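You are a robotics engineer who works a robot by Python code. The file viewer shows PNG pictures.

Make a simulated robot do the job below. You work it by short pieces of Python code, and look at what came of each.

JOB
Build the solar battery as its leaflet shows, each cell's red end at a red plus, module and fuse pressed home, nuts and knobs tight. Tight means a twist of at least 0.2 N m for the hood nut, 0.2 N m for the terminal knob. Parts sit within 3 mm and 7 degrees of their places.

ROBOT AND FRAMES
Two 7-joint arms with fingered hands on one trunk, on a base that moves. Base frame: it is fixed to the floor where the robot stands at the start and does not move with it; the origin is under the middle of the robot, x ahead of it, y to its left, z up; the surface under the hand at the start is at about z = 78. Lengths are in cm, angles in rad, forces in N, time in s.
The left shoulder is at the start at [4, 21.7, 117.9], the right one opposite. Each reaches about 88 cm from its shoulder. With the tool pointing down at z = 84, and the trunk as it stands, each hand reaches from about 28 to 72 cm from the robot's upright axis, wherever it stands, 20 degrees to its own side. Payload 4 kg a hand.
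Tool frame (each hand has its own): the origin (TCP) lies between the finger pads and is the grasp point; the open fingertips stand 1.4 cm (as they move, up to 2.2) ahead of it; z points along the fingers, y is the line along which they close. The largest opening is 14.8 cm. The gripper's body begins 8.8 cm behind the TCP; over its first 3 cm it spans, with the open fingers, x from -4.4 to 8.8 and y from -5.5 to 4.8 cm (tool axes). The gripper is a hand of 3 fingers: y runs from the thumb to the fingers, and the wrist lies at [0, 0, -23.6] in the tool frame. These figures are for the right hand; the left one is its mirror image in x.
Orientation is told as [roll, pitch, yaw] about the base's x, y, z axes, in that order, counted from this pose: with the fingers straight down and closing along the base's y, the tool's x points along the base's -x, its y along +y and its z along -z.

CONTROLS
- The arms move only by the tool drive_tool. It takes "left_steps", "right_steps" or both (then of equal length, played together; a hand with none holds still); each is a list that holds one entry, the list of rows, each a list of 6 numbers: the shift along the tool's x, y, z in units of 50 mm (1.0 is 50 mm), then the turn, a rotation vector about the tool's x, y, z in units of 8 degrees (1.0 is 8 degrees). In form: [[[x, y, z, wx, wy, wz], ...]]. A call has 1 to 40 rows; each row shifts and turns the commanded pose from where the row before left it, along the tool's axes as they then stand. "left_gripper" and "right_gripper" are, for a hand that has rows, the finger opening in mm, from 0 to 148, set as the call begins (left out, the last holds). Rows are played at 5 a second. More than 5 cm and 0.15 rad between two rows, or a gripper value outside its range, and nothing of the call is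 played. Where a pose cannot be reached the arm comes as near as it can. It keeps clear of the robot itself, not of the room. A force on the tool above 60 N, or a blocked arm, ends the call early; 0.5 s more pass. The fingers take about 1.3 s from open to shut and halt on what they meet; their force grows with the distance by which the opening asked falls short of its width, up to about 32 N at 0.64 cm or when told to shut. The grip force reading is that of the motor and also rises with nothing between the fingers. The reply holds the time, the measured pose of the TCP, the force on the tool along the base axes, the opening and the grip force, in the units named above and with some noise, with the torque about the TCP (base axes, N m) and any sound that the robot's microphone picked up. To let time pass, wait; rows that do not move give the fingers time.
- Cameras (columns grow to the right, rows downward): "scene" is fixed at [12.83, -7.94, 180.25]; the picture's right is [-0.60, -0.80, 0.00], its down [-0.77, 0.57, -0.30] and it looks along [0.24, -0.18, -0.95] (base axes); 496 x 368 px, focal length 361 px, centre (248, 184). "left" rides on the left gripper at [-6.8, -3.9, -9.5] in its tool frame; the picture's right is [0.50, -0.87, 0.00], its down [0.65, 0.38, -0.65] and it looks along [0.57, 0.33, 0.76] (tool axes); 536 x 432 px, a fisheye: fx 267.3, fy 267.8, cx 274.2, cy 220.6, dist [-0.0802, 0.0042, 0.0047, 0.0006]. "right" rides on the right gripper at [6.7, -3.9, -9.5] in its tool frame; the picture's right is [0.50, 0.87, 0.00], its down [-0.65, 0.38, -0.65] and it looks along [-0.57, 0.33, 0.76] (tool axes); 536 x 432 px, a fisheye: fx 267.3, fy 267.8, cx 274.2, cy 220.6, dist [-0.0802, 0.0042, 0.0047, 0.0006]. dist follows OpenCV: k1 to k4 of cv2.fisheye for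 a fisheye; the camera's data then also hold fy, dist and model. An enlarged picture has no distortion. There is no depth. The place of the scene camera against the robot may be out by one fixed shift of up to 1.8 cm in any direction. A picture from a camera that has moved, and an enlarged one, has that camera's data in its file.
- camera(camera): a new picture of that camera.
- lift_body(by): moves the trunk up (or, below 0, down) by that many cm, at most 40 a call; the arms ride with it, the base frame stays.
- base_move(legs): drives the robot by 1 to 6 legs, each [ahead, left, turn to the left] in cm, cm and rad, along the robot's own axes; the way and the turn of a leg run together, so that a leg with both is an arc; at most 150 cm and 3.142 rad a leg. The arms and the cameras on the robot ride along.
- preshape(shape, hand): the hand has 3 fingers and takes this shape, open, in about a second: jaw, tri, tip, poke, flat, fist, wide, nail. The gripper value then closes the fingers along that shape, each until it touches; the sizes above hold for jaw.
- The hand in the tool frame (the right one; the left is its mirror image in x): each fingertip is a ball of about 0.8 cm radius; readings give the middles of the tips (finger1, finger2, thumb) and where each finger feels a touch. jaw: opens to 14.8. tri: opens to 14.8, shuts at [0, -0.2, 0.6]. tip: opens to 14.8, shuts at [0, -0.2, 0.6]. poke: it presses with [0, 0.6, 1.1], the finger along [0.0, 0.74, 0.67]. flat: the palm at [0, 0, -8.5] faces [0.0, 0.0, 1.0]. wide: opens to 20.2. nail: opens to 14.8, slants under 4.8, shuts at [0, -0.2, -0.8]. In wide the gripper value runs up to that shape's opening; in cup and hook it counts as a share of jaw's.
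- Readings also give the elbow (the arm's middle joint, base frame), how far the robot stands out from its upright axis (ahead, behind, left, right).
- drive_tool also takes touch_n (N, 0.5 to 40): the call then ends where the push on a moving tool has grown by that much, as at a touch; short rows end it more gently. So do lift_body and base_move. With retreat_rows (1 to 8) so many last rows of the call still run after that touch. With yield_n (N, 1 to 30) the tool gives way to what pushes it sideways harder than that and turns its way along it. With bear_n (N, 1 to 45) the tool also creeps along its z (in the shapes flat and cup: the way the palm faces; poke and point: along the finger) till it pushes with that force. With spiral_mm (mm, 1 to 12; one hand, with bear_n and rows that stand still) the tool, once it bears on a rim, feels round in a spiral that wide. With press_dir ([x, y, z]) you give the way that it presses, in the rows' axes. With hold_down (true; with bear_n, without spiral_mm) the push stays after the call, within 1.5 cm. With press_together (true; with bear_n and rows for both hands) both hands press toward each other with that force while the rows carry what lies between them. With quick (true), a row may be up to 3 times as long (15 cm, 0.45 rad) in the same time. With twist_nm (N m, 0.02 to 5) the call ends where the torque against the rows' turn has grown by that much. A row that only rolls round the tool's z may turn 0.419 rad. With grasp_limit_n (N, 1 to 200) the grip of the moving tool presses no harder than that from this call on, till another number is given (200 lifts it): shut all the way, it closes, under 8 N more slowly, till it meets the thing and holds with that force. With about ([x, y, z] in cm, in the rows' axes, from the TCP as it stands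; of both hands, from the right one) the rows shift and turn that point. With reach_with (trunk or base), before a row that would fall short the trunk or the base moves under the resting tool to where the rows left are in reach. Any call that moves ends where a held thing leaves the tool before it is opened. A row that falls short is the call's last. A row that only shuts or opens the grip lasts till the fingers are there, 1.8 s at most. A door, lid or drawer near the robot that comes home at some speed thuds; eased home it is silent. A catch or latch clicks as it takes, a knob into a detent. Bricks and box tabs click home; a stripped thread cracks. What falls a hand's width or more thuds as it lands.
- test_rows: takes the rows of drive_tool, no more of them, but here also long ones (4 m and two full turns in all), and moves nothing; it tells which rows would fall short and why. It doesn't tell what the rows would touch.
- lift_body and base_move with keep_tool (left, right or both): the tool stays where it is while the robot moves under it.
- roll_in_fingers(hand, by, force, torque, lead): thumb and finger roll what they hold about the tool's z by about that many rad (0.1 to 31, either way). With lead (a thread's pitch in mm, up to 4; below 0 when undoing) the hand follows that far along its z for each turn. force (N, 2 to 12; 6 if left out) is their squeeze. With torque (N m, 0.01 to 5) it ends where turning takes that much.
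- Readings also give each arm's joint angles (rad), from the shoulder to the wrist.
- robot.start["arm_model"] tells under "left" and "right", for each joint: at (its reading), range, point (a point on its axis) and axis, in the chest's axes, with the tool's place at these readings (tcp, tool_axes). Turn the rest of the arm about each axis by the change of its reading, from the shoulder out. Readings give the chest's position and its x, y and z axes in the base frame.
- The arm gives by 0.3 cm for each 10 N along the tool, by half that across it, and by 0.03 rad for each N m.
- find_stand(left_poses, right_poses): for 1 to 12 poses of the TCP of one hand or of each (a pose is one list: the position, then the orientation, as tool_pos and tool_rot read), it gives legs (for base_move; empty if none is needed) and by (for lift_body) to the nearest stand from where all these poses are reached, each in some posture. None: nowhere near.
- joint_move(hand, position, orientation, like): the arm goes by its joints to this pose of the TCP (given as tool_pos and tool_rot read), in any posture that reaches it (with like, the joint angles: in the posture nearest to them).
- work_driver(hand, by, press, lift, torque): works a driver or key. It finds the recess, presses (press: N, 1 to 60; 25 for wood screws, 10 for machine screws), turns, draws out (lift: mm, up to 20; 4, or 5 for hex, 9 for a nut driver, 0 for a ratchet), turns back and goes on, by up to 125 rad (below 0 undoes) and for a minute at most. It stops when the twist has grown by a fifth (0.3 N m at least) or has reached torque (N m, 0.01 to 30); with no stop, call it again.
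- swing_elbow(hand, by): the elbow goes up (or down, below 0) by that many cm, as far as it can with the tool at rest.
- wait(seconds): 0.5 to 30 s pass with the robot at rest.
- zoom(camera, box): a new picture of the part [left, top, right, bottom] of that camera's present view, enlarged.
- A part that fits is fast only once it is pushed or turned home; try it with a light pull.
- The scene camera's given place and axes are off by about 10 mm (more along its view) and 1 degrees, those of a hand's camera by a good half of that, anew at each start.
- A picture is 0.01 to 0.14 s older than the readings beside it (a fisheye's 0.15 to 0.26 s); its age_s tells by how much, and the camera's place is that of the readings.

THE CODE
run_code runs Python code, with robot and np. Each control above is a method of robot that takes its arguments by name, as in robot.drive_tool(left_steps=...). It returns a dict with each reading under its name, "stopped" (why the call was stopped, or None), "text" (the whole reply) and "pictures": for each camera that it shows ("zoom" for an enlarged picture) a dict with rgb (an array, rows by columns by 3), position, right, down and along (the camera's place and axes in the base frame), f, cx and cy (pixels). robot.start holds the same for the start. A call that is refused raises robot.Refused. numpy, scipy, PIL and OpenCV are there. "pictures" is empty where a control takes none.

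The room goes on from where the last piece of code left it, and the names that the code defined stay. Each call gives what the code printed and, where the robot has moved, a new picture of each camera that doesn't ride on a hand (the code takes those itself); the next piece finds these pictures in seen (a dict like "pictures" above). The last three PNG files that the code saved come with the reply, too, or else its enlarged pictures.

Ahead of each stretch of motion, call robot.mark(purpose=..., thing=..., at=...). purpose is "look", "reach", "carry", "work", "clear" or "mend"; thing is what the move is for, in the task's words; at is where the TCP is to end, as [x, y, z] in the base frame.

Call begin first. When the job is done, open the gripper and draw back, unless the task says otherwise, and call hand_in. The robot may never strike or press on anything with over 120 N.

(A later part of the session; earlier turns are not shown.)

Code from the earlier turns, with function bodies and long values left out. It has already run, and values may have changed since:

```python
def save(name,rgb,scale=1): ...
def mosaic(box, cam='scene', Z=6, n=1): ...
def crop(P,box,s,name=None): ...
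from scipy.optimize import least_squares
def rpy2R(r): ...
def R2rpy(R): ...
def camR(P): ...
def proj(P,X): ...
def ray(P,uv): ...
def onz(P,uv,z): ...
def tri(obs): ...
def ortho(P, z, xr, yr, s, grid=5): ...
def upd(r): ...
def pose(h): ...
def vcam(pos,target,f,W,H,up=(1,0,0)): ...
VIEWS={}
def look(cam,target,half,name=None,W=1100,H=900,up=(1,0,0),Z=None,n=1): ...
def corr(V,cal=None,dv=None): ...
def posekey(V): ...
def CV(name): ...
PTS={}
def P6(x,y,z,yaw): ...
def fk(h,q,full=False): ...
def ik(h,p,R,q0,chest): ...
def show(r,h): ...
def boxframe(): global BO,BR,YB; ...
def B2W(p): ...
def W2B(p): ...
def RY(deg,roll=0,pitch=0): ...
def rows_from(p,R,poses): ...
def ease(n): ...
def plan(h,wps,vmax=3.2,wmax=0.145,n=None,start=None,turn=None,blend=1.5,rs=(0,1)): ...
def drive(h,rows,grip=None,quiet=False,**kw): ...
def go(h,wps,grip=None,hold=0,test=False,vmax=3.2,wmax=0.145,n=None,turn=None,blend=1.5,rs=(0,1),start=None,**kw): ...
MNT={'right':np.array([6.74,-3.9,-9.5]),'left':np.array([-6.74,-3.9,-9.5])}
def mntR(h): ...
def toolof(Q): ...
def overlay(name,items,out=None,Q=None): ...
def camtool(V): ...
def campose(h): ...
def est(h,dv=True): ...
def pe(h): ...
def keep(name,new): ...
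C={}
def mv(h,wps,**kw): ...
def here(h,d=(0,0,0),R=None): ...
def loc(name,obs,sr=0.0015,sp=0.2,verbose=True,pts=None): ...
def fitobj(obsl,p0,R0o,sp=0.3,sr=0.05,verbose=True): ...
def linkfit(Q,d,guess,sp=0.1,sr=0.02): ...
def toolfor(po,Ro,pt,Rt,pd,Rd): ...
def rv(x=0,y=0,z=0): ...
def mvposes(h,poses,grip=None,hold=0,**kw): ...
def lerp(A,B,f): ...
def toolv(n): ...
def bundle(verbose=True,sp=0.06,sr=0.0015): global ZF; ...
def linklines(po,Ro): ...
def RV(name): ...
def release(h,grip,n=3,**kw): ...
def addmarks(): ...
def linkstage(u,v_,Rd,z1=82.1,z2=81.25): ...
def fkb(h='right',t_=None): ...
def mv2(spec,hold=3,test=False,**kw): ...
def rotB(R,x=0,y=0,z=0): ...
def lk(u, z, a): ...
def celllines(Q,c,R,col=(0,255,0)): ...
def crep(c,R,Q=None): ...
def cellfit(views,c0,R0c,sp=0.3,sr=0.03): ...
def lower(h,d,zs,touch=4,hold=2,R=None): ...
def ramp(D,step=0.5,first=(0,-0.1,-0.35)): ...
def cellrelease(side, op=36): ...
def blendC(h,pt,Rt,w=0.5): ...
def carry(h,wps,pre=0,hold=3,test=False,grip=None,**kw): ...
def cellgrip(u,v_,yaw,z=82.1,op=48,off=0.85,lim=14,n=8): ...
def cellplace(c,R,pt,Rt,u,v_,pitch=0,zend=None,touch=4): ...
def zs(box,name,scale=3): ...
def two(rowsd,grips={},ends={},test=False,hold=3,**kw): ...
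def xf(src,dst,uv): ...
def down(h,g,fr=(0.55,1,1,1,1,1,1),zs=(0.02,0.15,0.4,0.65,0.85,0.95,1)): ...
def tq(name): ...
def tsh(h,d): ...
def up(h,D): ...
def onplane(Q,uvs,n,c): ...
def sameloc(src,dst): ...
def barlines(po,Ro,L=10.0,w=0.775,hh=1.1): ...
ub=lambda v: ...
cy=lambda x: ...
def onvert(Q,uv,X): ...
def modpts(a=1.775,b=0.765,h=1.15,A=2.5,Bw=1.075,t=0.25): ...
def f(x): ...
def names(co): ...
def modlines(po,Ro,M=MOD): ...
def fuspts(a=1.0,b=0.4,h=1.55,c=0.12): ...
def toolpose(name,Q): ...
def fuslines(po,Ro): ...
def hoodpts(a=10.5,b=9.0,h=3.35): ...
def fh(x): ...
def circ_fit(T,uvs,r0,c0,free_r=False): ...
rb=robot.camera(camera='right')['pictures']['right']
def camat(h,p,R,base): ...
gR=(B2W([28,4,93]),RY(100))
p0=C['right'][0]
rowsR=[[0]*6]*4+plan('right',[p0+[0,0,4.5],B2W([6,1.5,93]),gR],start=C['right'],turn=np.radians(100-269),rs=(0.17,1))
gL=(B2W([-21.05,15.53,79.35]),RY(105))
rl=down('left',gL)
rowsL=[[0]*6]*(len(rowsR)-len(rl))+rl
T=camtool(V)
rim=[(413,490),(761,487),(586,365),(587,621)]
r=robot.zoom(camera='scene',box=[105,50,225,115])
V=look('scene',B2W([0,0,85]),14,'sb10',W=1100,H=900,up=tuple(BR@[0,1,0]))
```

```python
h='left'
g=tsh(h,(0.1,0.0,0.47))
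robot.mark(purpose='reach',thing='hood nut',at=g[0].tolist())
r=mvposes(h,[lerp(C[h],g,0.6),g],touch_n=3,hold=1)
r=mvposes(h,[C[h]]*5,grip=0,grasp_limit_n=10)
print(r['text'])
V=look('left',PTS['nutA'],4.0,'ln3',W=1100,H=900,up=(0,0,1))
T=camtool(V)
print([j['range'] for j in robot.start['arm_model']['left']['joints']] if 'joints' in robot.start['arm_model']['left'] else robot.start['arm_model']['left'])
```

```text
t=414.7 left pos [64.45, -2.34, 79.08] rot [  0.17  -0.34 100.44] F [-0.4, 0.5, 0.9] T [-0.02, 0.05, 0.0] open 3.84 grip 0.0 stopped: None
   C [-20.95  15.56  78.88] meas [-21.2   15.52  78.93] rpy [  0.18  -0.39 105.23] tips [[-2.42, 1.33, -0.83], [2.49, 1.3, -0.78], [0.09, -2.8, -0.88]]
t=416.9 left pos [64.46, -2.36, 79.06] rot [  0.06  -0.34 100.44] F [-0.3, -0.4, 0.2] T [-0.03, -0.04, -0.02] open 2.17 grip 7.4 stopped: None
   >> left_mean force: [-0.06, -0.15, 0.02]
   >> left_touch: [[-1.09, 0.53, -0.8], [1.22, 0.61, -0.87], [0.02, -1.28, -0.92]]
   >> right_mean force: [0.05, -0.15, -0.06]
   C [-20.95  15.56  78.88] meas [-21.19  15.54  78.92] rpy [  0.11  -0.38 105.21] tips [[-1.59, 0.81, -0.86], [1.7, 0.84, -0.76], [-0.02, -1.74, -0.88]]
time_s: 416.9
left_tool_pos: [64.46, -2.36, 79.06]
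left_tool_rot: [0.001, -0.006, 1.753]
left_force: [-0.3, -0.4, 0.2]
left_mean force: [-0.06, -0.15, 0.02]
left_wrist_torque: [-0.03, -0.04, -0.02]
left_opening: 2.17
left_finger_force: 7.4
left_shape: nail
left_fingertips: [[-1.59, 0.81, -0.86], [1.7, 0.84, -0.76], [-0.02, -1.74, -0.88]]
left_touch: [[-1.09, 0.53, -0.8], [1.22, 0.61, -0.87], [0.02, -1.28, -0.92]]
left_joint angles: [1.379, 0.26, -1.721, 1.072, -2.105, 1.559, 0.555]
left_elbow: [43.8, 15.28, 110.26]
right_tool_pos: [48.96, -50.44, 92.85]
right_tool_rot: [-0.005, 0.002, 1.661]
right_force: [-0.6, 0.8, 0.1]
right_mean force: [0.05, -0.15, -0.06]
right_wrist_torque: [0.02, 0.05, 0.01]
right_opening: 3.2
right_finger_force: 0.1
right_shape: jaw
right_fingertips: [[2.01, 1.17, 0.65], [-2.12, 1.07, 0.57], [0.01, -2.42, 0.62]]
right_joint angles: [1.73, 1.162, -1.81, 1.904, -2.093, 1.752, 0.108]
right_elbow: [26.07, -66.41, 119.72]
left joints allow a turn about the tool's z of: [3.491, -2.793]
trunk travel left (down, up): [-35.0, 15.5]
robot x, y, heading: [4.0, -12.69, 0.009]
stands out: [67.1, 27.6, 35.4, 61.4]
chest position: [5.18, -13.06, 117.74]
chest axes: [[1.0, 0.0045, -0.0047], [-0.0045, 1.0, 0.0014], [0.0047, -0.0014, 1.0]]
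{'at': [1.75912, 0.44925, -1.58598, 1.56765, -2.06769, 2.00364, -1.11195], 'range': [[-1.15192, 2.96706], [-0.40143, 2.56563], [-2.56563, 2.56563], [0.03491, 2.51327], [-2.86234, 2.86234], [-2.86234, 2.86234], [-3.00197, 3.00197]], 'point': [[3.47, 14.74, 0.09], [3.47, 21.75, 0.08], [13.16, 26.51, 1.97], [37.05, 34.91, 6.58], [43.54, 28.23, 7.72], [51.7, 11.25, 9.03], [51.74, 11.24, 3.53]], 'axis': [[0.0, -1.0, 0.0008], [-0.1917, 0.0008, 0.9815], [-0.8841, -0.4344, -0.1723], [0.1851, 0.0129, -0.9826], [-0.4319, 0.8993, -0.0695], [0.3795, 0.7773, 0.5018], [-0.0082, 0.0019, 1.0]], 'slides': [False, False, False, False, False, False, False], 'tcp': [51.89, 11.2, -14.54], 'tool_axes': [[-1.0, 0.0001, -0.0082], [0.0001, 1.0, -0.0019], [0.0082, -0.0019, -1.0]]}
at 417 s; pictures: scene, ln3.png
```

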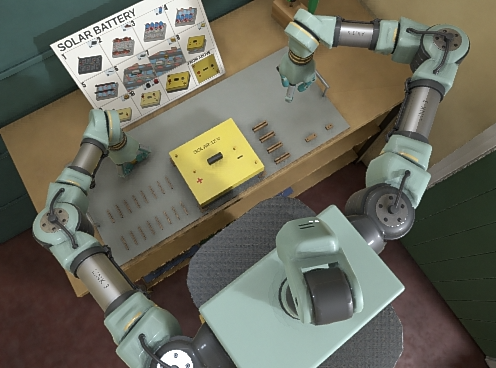

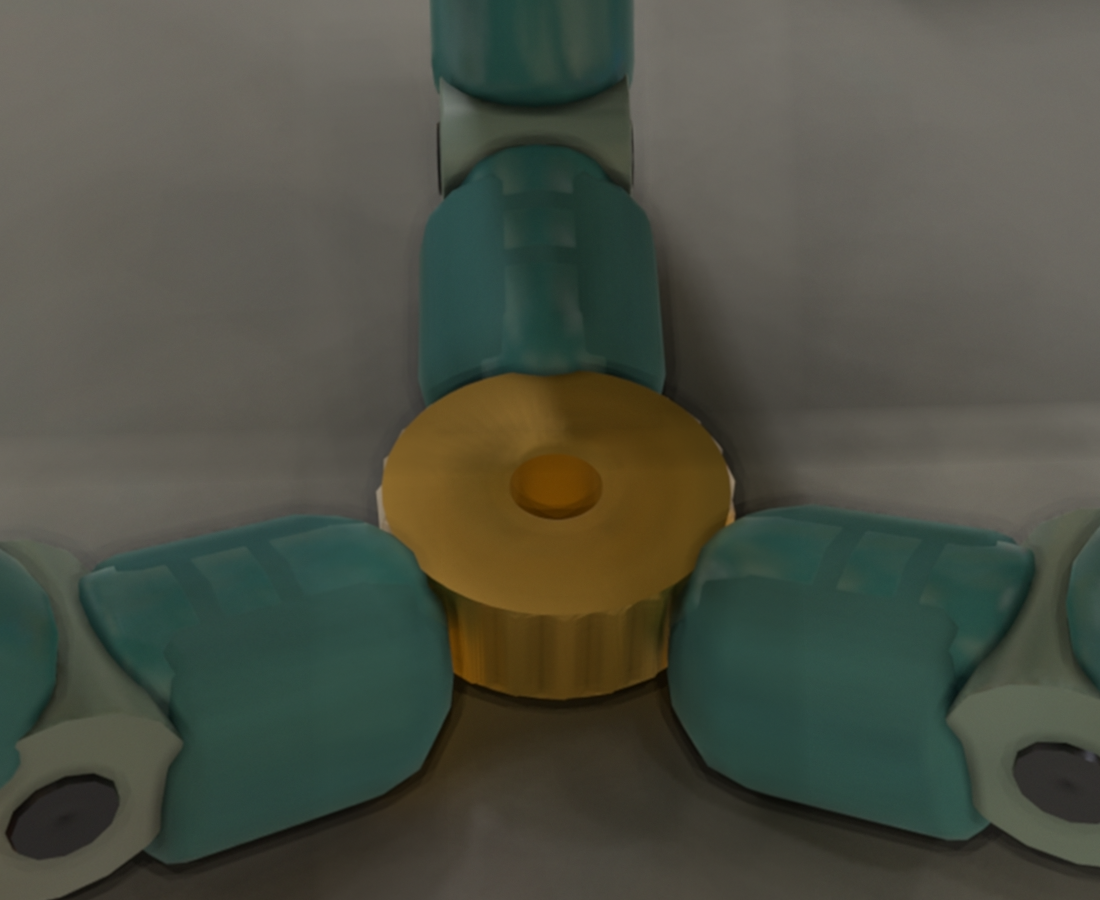

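```python
rim=[(383,488),(733,486),(556,372),(557,615)]
print(circ_fit(T,rim,1.265,[0,0,-1.0]))
g=(PTS['gFL']+[0,0,1.65],RY(230))
p0=C[h][0]
rows=plan(h,[p0+[0,0,4.0],B2W([-17.5,13,88.4]),g],start=C[h],turn=np.radians(125),rs=(0.12,1),blend=2.0)
two({h:rows},test=True)
robot.mark(purpose='carry',thing='hood nut',at=(PTS['gFL']+[0,0,0.1]).tolist())
r=two({h:rows},ends={h:g})
print([l for l in r['text'].split('\n') if 'allow' in l])
V=look('left',PTS['gFL']+[0,0,0.7],4.5,'ln4',W=1100,H=1000,up=(0,0,1))
V=look('scene',PTS['gFL'],10,'sn4',W=1100,H=900,up=tuple(BR@[0,1,0]))
```

```text
(array([ 0.182, -0.037, -1.024]), array([ 0.021,  0.021, -0.021, -0.022]))
22 every row is in reach
left fingertips at the last pose, as now bent (base frame): [[54.1, -15.1, 89.1], [56.5, -12.8, 89.1], [53.4, -12.2, 89.2]]
t=421.4 left pos [54.57, -13.4, 88.25] rot [  -0.46   -0.17 -134.59] F [-0.2, 0.4, -0.8] T [-0.01, 0.03, 0.03] open 2.14 grip 6.7 stopped: None
   C [-9.13  6.85 88.11] meas [-9.18  6.64 88.18] rpy [  -0.47   -0.14 -129.86] tips [[-1.59, 0.81, -0.86], [1.7, 0.84, -0.76], [-0.01, -1.96, -0.75]] q [1.354, 0.178, -1.428, 1.513, -2.475, 2.047, 2.983]
   >> left_mean force: [-0.26, -0.11, -0.86]
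   >> left_touch: [[-1.05, 0.56, -0.81], [1.13, 0.57, -0.78], [-0.02, -1.2, -0.86]]
   >> right_mean force: [-0.07, 0.23, 0.51]
["left joints allow a turn about the tool's z of: [6.283, -0.175]"]
at 421 s; pictures: scene, ln4.png, sn4.png
```

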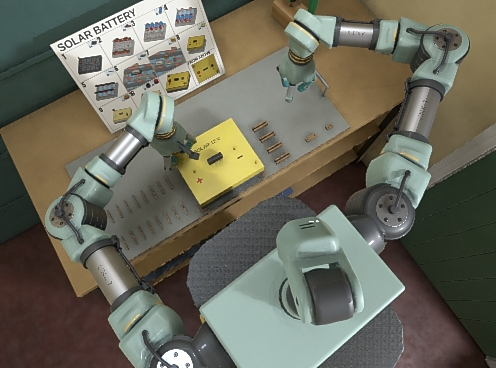

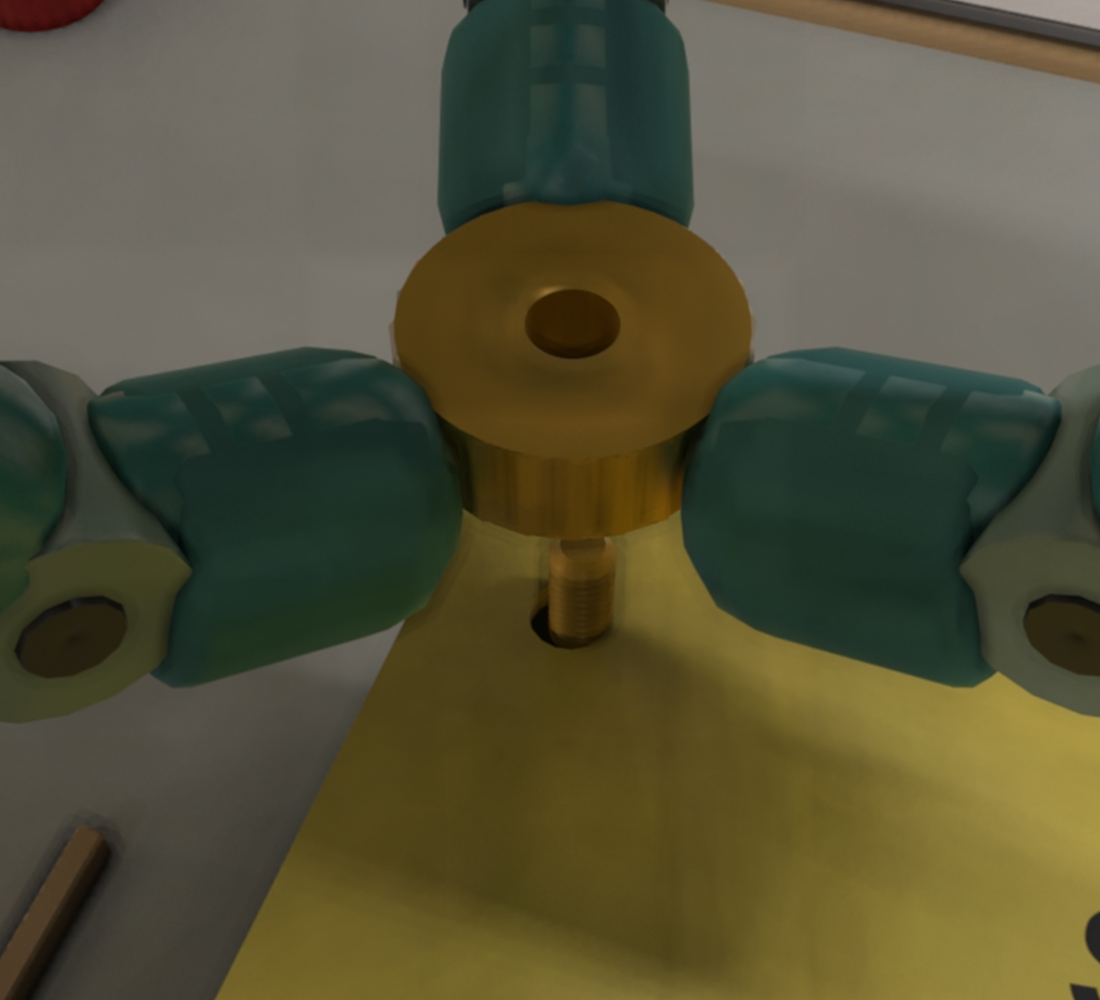

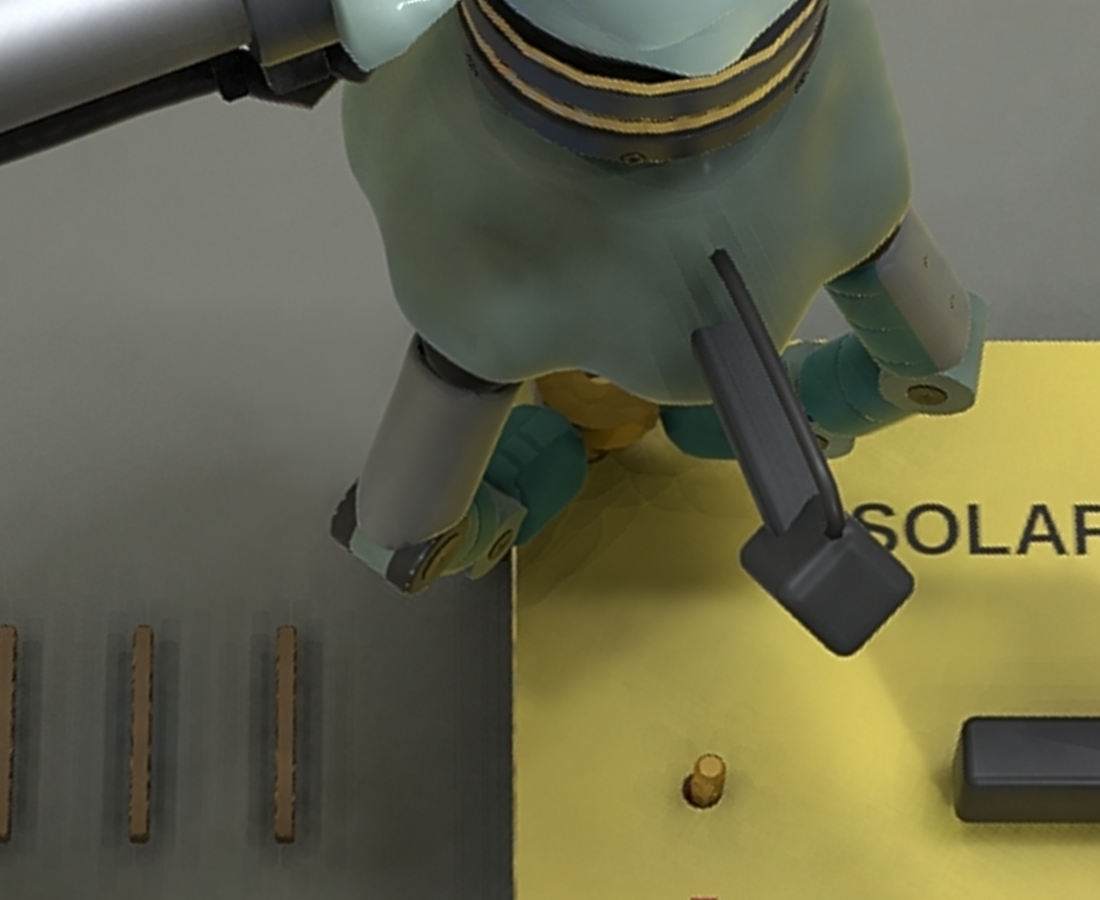

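```python
V=look('left',B2W([-7.5,3.0,85.5]),13,'ln4w',W=1200,H=1000,up=(0,0,1))
overlay('ln4w',[('pt',PTS[k],k) for k in ['gFL','red','blk','nutB']]+[('pt',B2W([-10.51,v,85.32]),'e') for v in (9.04,4,0,-4,-9.04)],out='ov')
V=look('right',PTS['gFL']+[0,0,0.7],7,'rn4',W=1000,H=800,up=(0,0,1))
V=look('left',PTS['gFL']+[0,0,-0.2],1.6,'ln4z',W=900,H=900,up=(0,0,1))
```

```text
at 421 s; pictures: ov.png, rn4.png, ln4z.png
```

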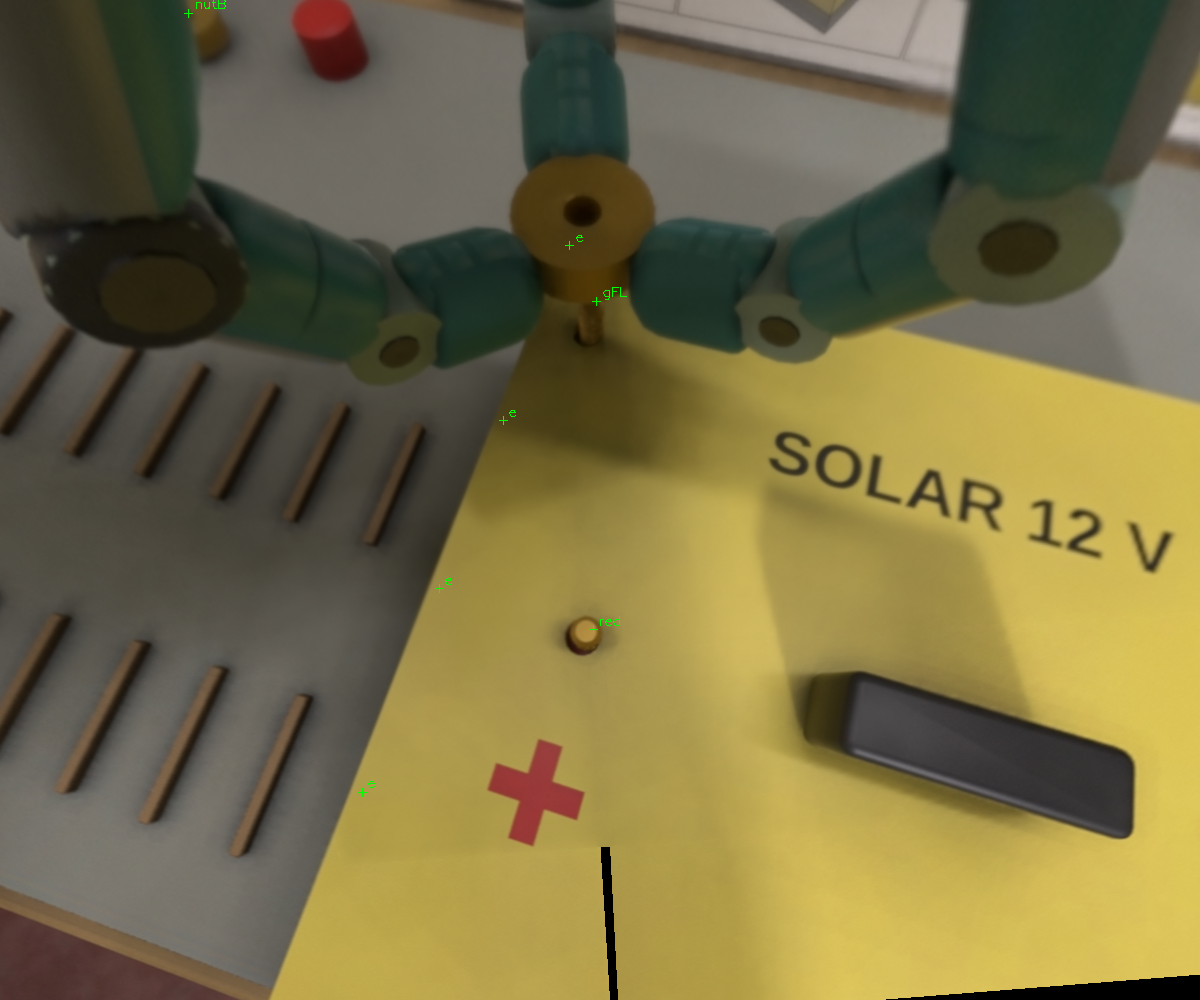

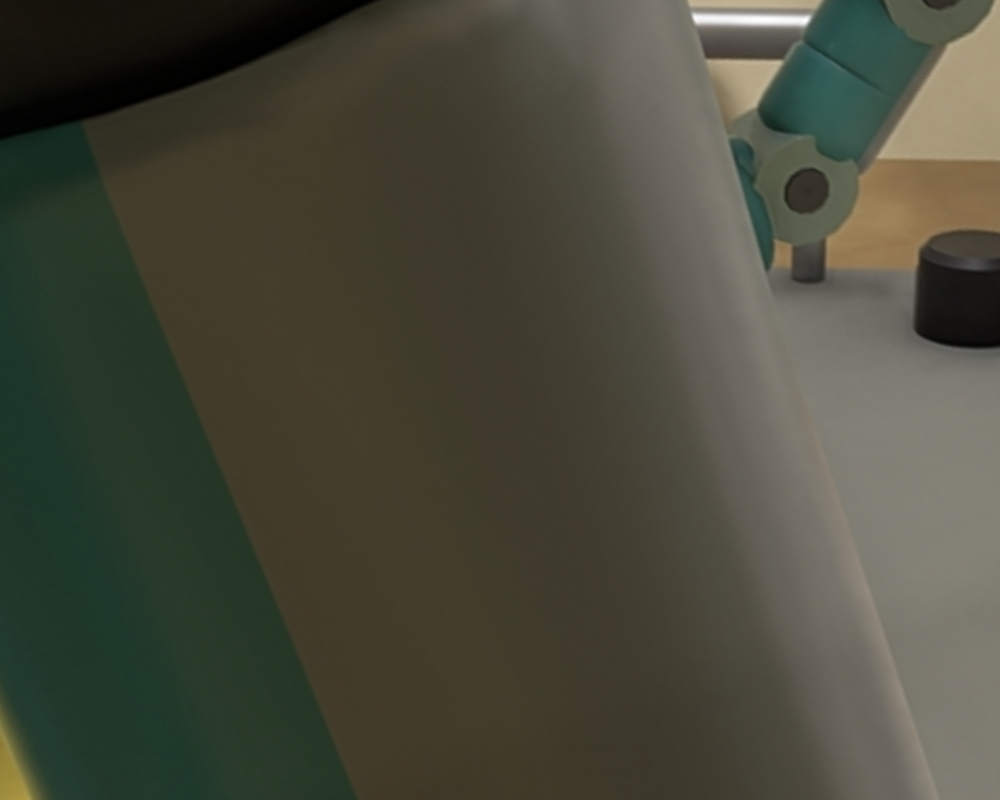

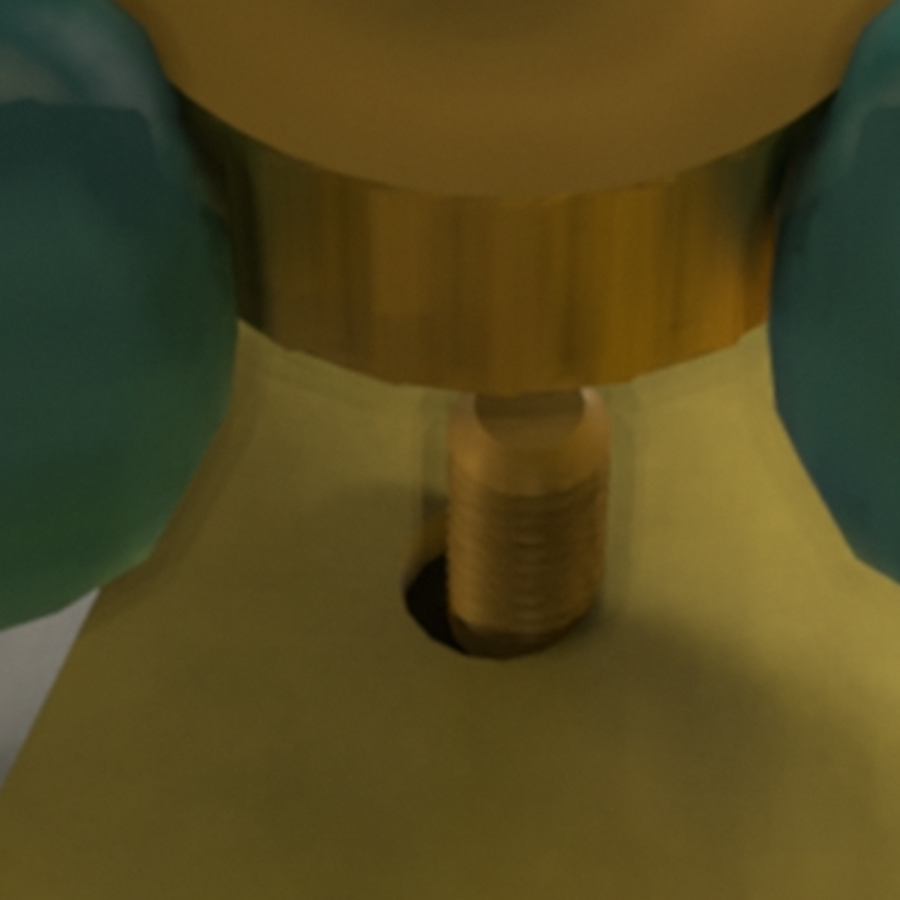

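```python
Q=loc('ln4w',{'gFL':xf('ln4z','ln4w',(530,407)),'red':(585,631)})
pt,Rt=Q['toolpose']
T=camtool(VIEWS['ln4'])
rim=[(394,328),(751,324),(573,458),(440,411),(707,410),(450,227),(695,226)]
c,res=circ_fit(T,rim,1.265,[0,0,-1.0]);print(c,res)
for z in (-1.1,-1.05,-1.0): print('hole',onz(T,[(572,323)],z))
print('post in tool',Rt.T@(PTS['gFL']-pt))
print('nut top in box',W2B(pt+Rt@c))
overlay('ln4',[('line',[c+[1.265*np.cos(a),1.265*np.sin(a),dz] for a in np.linspace(0,6.29,60)]) for dz in (0,0.9)]+[('line',[c,c+[0,0,4]])],out='ov',Q=T)
print(W2B(est(h)[0]),W2B(C[h][0]))
```

```text
loc ln4w d [ 0.038 -0.135  0.128] [-0.004 -0.006  0.022] res {'gFL': [-0.8, -0.2], 'red': [1.0, 0.2]} 
  tool box [-9.01  6.69 88.27] rpy [  -0.48   -0.1  -129.85]
[ 0.051 -0.156 -1.223] [-0.015 -0.02   0.03  -0.004 -0.015  0.001  0.02 ]
hole [[ 0.088 -0.138 -1.1  ]]
hole [[ 0.13  -0.113 -1.05 ]]
hole [[ 0.171 -0.088 -1.   ]]
post in tool [0.2   0.058 1.813]
nut top in box [-9.145  6.616 89.498]
[-9.184  6.64  88.177] [-9.134  6.853 88.11 ]
at 421 s; pictures: ov.png
```

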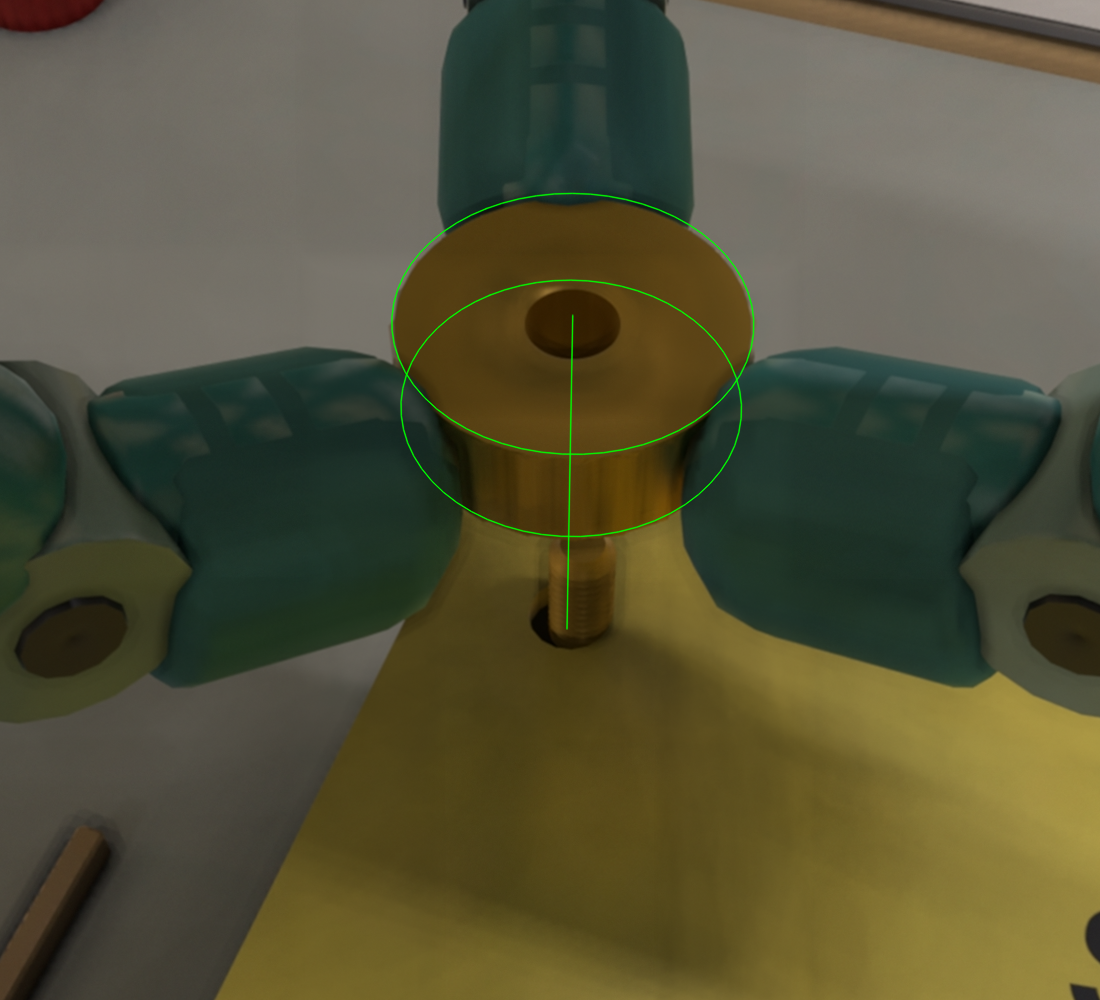

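```python
pt_,Rt_=est(h)
V=look('left',pt_+Rt_@[0.1,-0.1,-0.8],1.9,'ln4n',W=1000,H=1000,up=(0,0,1),n=2)
im=VIEWS['ln4n']['rgb'].astype(float);save('ln4n.png',np.clip(im*1.6,0,255).astype(np.uint8))
for nm,rim,hc in [('ln2',[(413,490),(761,487),(587,621)],(585,488)),('ln3',[(383,488),(733,486),(557,615)],(556,486)),('ln4',[(394,328),(751,324),(573,458)],(572,323))]:
    T=camtool(VIEWS[nm]);c,res=circ_fit(T,rim,1.265,[0,0,-1.0]);print(nm,c,onz(T,[hc],c[2]),VIEWS[nm]['f'])
```

```text
ln2 [ 0.133  0.02  -0.589] [[ 0.102 -0.014 -0.589]] 1636.135804985839
ln3 [ 0.097 -0.089 -1.172] [[ 0.051 -0.133 -1.172]] 1578.2977383046082
ln4 [ 0.12  -0.115 -1.088] [[ 0.098 -0.132 -1.088]] 1610.8321763590925
at 421 s; pictures: ln4n.png
```

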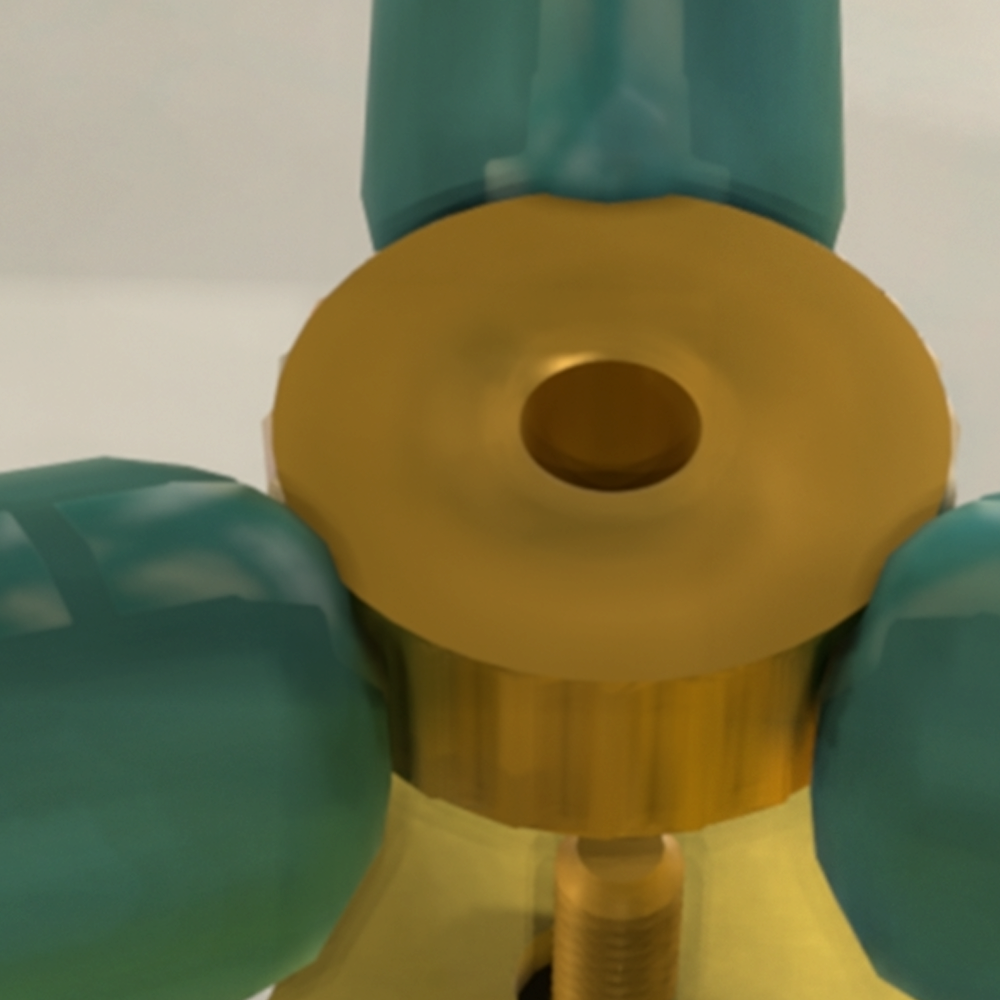

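```python
A=C[h];off=BR@np.array([0.04,0.16,0])
poses=[(A[0]+off*f+[0,0,-dz],A[1]) for f,dz in [(0.8,0.45),(1,0.9),(1,1.3),(1,1.55),(1,1.72),(1,1.87),(1,2.02),(1,2.17),(1,2.32)]]
r=mvposes(h,poses,touch_n=2.5,hold=2)
print(r['text'][:700])
V=look('left',PTS['gFL']+[0,0,0.0],3.2,'ln5',W=1100,H=1000,up=(0,0,1))
```

```text
t=424.0 left pos [54.69, -13.52, 85.92] rot [  -0.46   -0.17 -134.59] F [2.4, -0.8, -0.1] T [0.01, 0.03, 0.0] open 2.14 grip 9.5 stopped: None
   >> left_mean force: [2.68, -0.31, -0.63]
   >> left_touch: [[-1.2, 0.54, -0.77], [1.17, 0.58, -0.86], [-0.04, -1.22, -0.89]]
   >> right_mean force: [0.05, 0.01, -0.22]
   C [-9.09  7.01 85.79] meas [-9.26  6.76 85.88] rpy [  -0.51   -0.15 -129.89] tips [[-1.61, 0.87, -0.74], [1.7, 0.79, -0.9], [0.02, -1.78, -0.9]]
time_s: 424.0
left_tool_pos: [54.69, -13.52, 85.92]
left_tool_rot: [-0.008, -0.003, -2.349]
left_force: [2.4, -0.8, -0.1]
left_mean force: [2.68, -0.31, -0.63]
left_wrist_torque: [0.01, 0.03, 0.0]
left_opening: 2.14
left_finger_force: 9.5
left_shape: nail
left_fingertips: [[-1.61, 0.87, -0.74], [1.7, 0.79, -0.9], [0.02, -1.78, -0.9]]
left_touch: [[-1.2, 0.54, -0.77], [1.17, 0.58, -0.86], [-0.04, -1.22, -0.89]]
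left_joint angles: [1.312, 0.175, -1.44, 1.489, -2.496, 2.007, 2.983]
left_elbow: [43.73, 12.46, 108.79]
right_tool_pos: [48.98, -50.44, 92.84]
right_tool_rot: [-0.005, 0.002, 1.661]
right_force: [0.5, -0.5, -0.5]
right_mean force: [0.05, 0.01, -0.22]
right_wrist_torque: [0.0, 0.01, -0
at 424 s; pictures: scene, ln5.png
```

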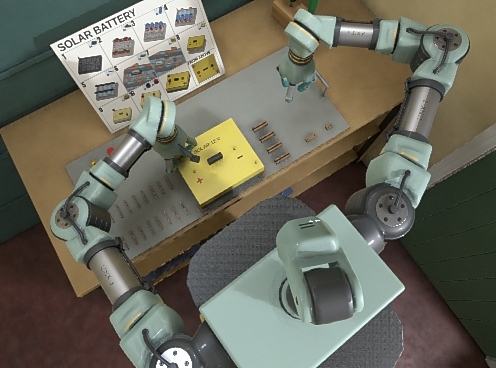

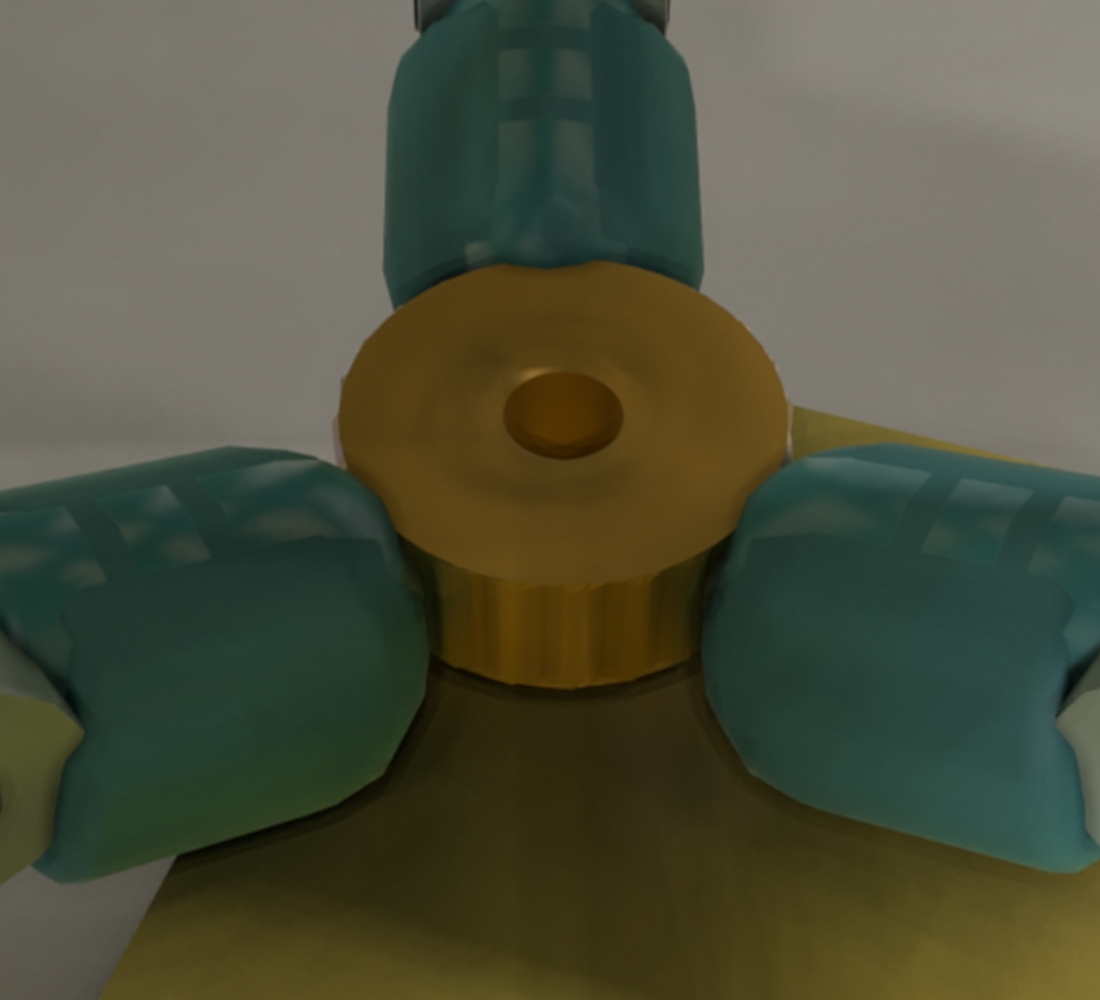

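```python
A=C[h];off=np.array([0.06,0,0])
poses=[(A[0]+off+[0,0,-dz],A[1]) for dz in np.arange(1,8)*0.1]
r=mvposes(h,poses,touch_n=3,hold=1)
V=look('left',PTS['gFL']+[0,0,0.0],3.2,'ln6',W=1100,H=1000,up=(0,0,1))
V=look('scene',PTS['gFL'],6,'sn6',W=1000,H=800,up=tuple(BR@[0,1,0]))
```

```text
t=425.6 left pos [54.8, -13.48, 85.65] rot [  -0.57   -0.17 -134.59] F [-0.4, 1.9, 2.2] T [-0.03, 0.01, -0.02] open 2.17 grip 10.3 stopped: stopped in row 5 (left hand): the force on the tool changed by as much as was asked; the commanded pose now lies on the row's line, as far along as the tool got
   >> left_touch: [[-1.0, 0.52, -0.88], [1.15, 0.57, -0.88], [0.05, -1.25, -0.83]]
   C [-9.14  6.92 85.64] meas [-9.14  6.92 85.64] rpy [  -0.56   -0.14 -129.84] tips [[-1.52, 0.77, -0.94], [1.7, 0.79, -0.9], [0.02, -1.78, -0.9]]
at 426 s; pictures: scene, ln6.png, sn6.png
```

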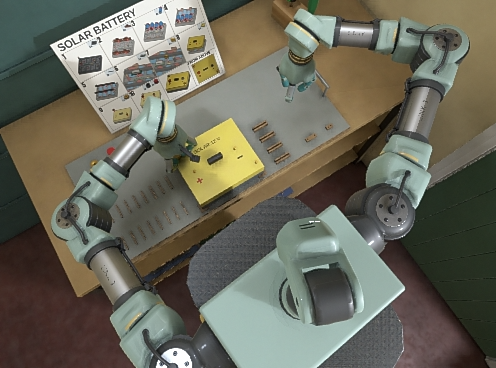

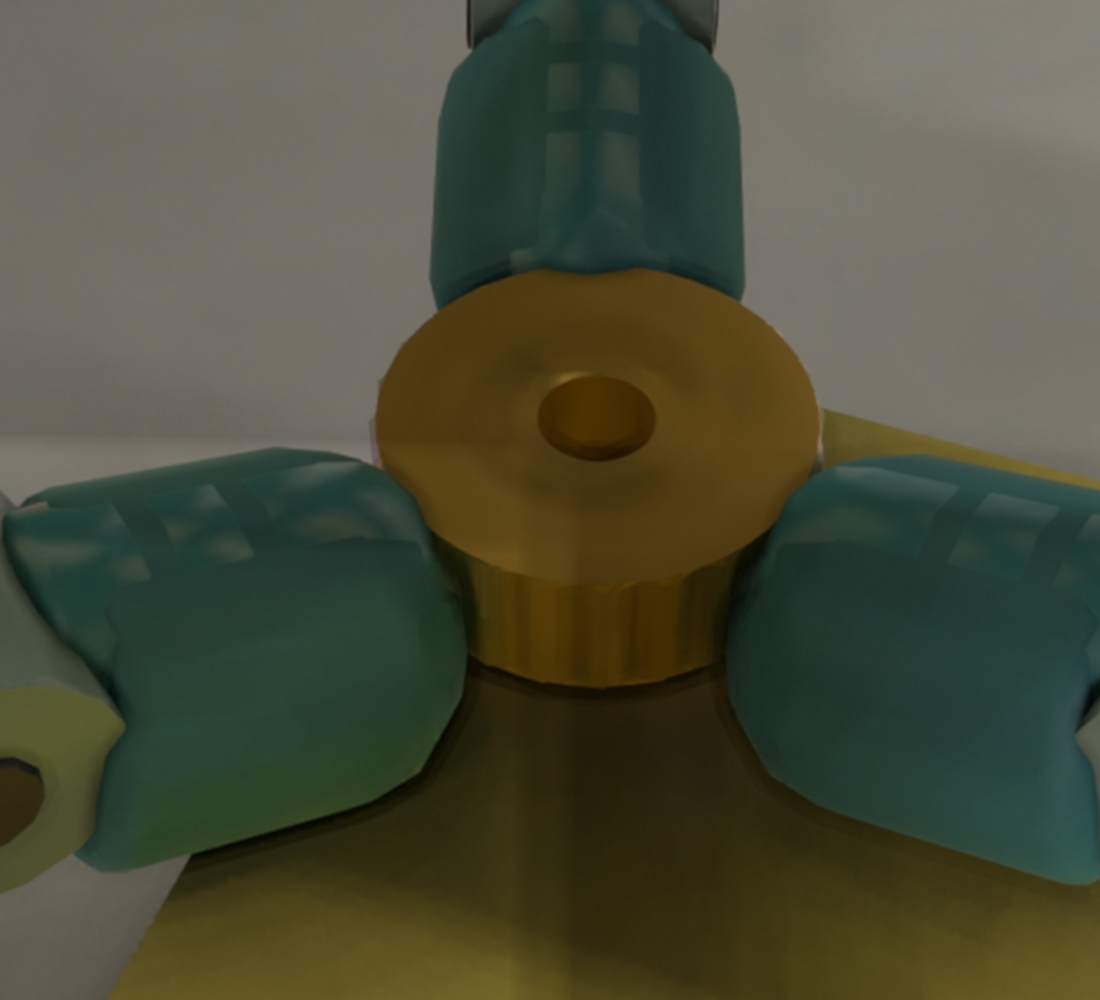

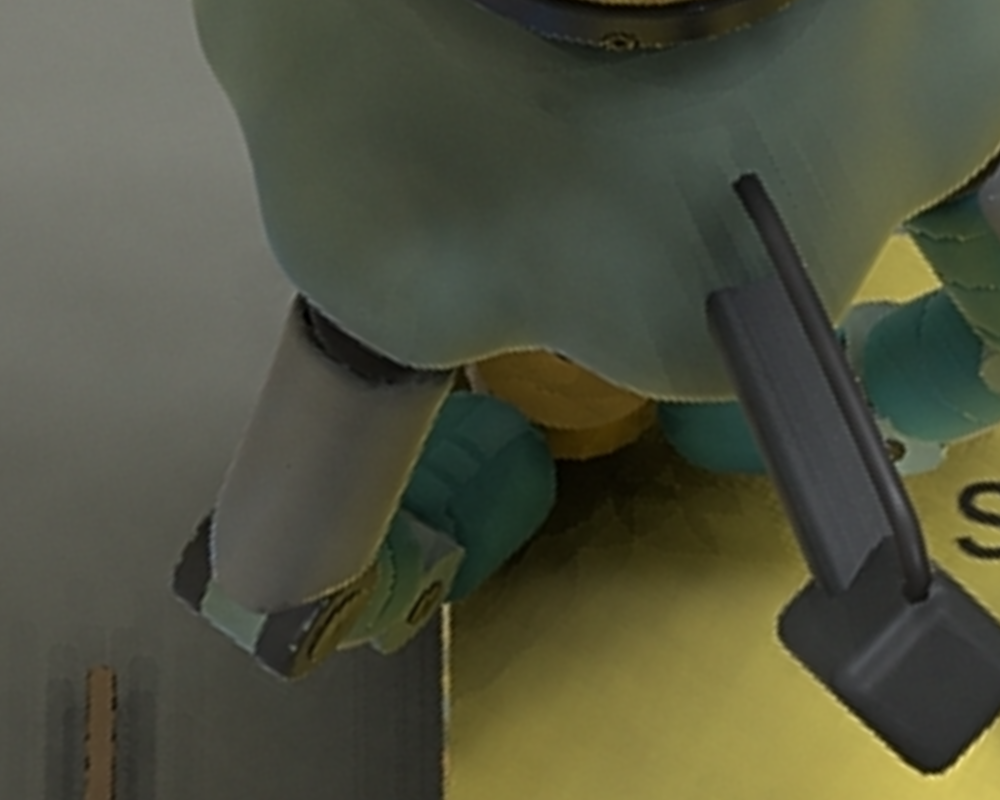

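```python
V=look('left',PTS['gFL']+[0,0,0.35],0.9,'ln6z',W=800,H=800,up=(0,0,1),n=2)
im=VIEWS['ln6z']['rgb'].astype(float);save('ln6z.png',np.clip(im*2,0,255).astype(np.uint8))
V=look('left',B2W([-7.5,3.0,85.5]),13,'ln6w',W=1200,H=1000,up=(0,0,1))
overlay('ln6w',[('pt',PTS[k],k) for k in ['gFL','red','blk','nutB']]+[('pt',B2W([-10.51,v,85.32]),'e') for v in (9.04,4,0,-4,-9.04)],out='ov')
```

```text
at 426 s; pictures: ln6z.png, ln6w.png, ov.png
```

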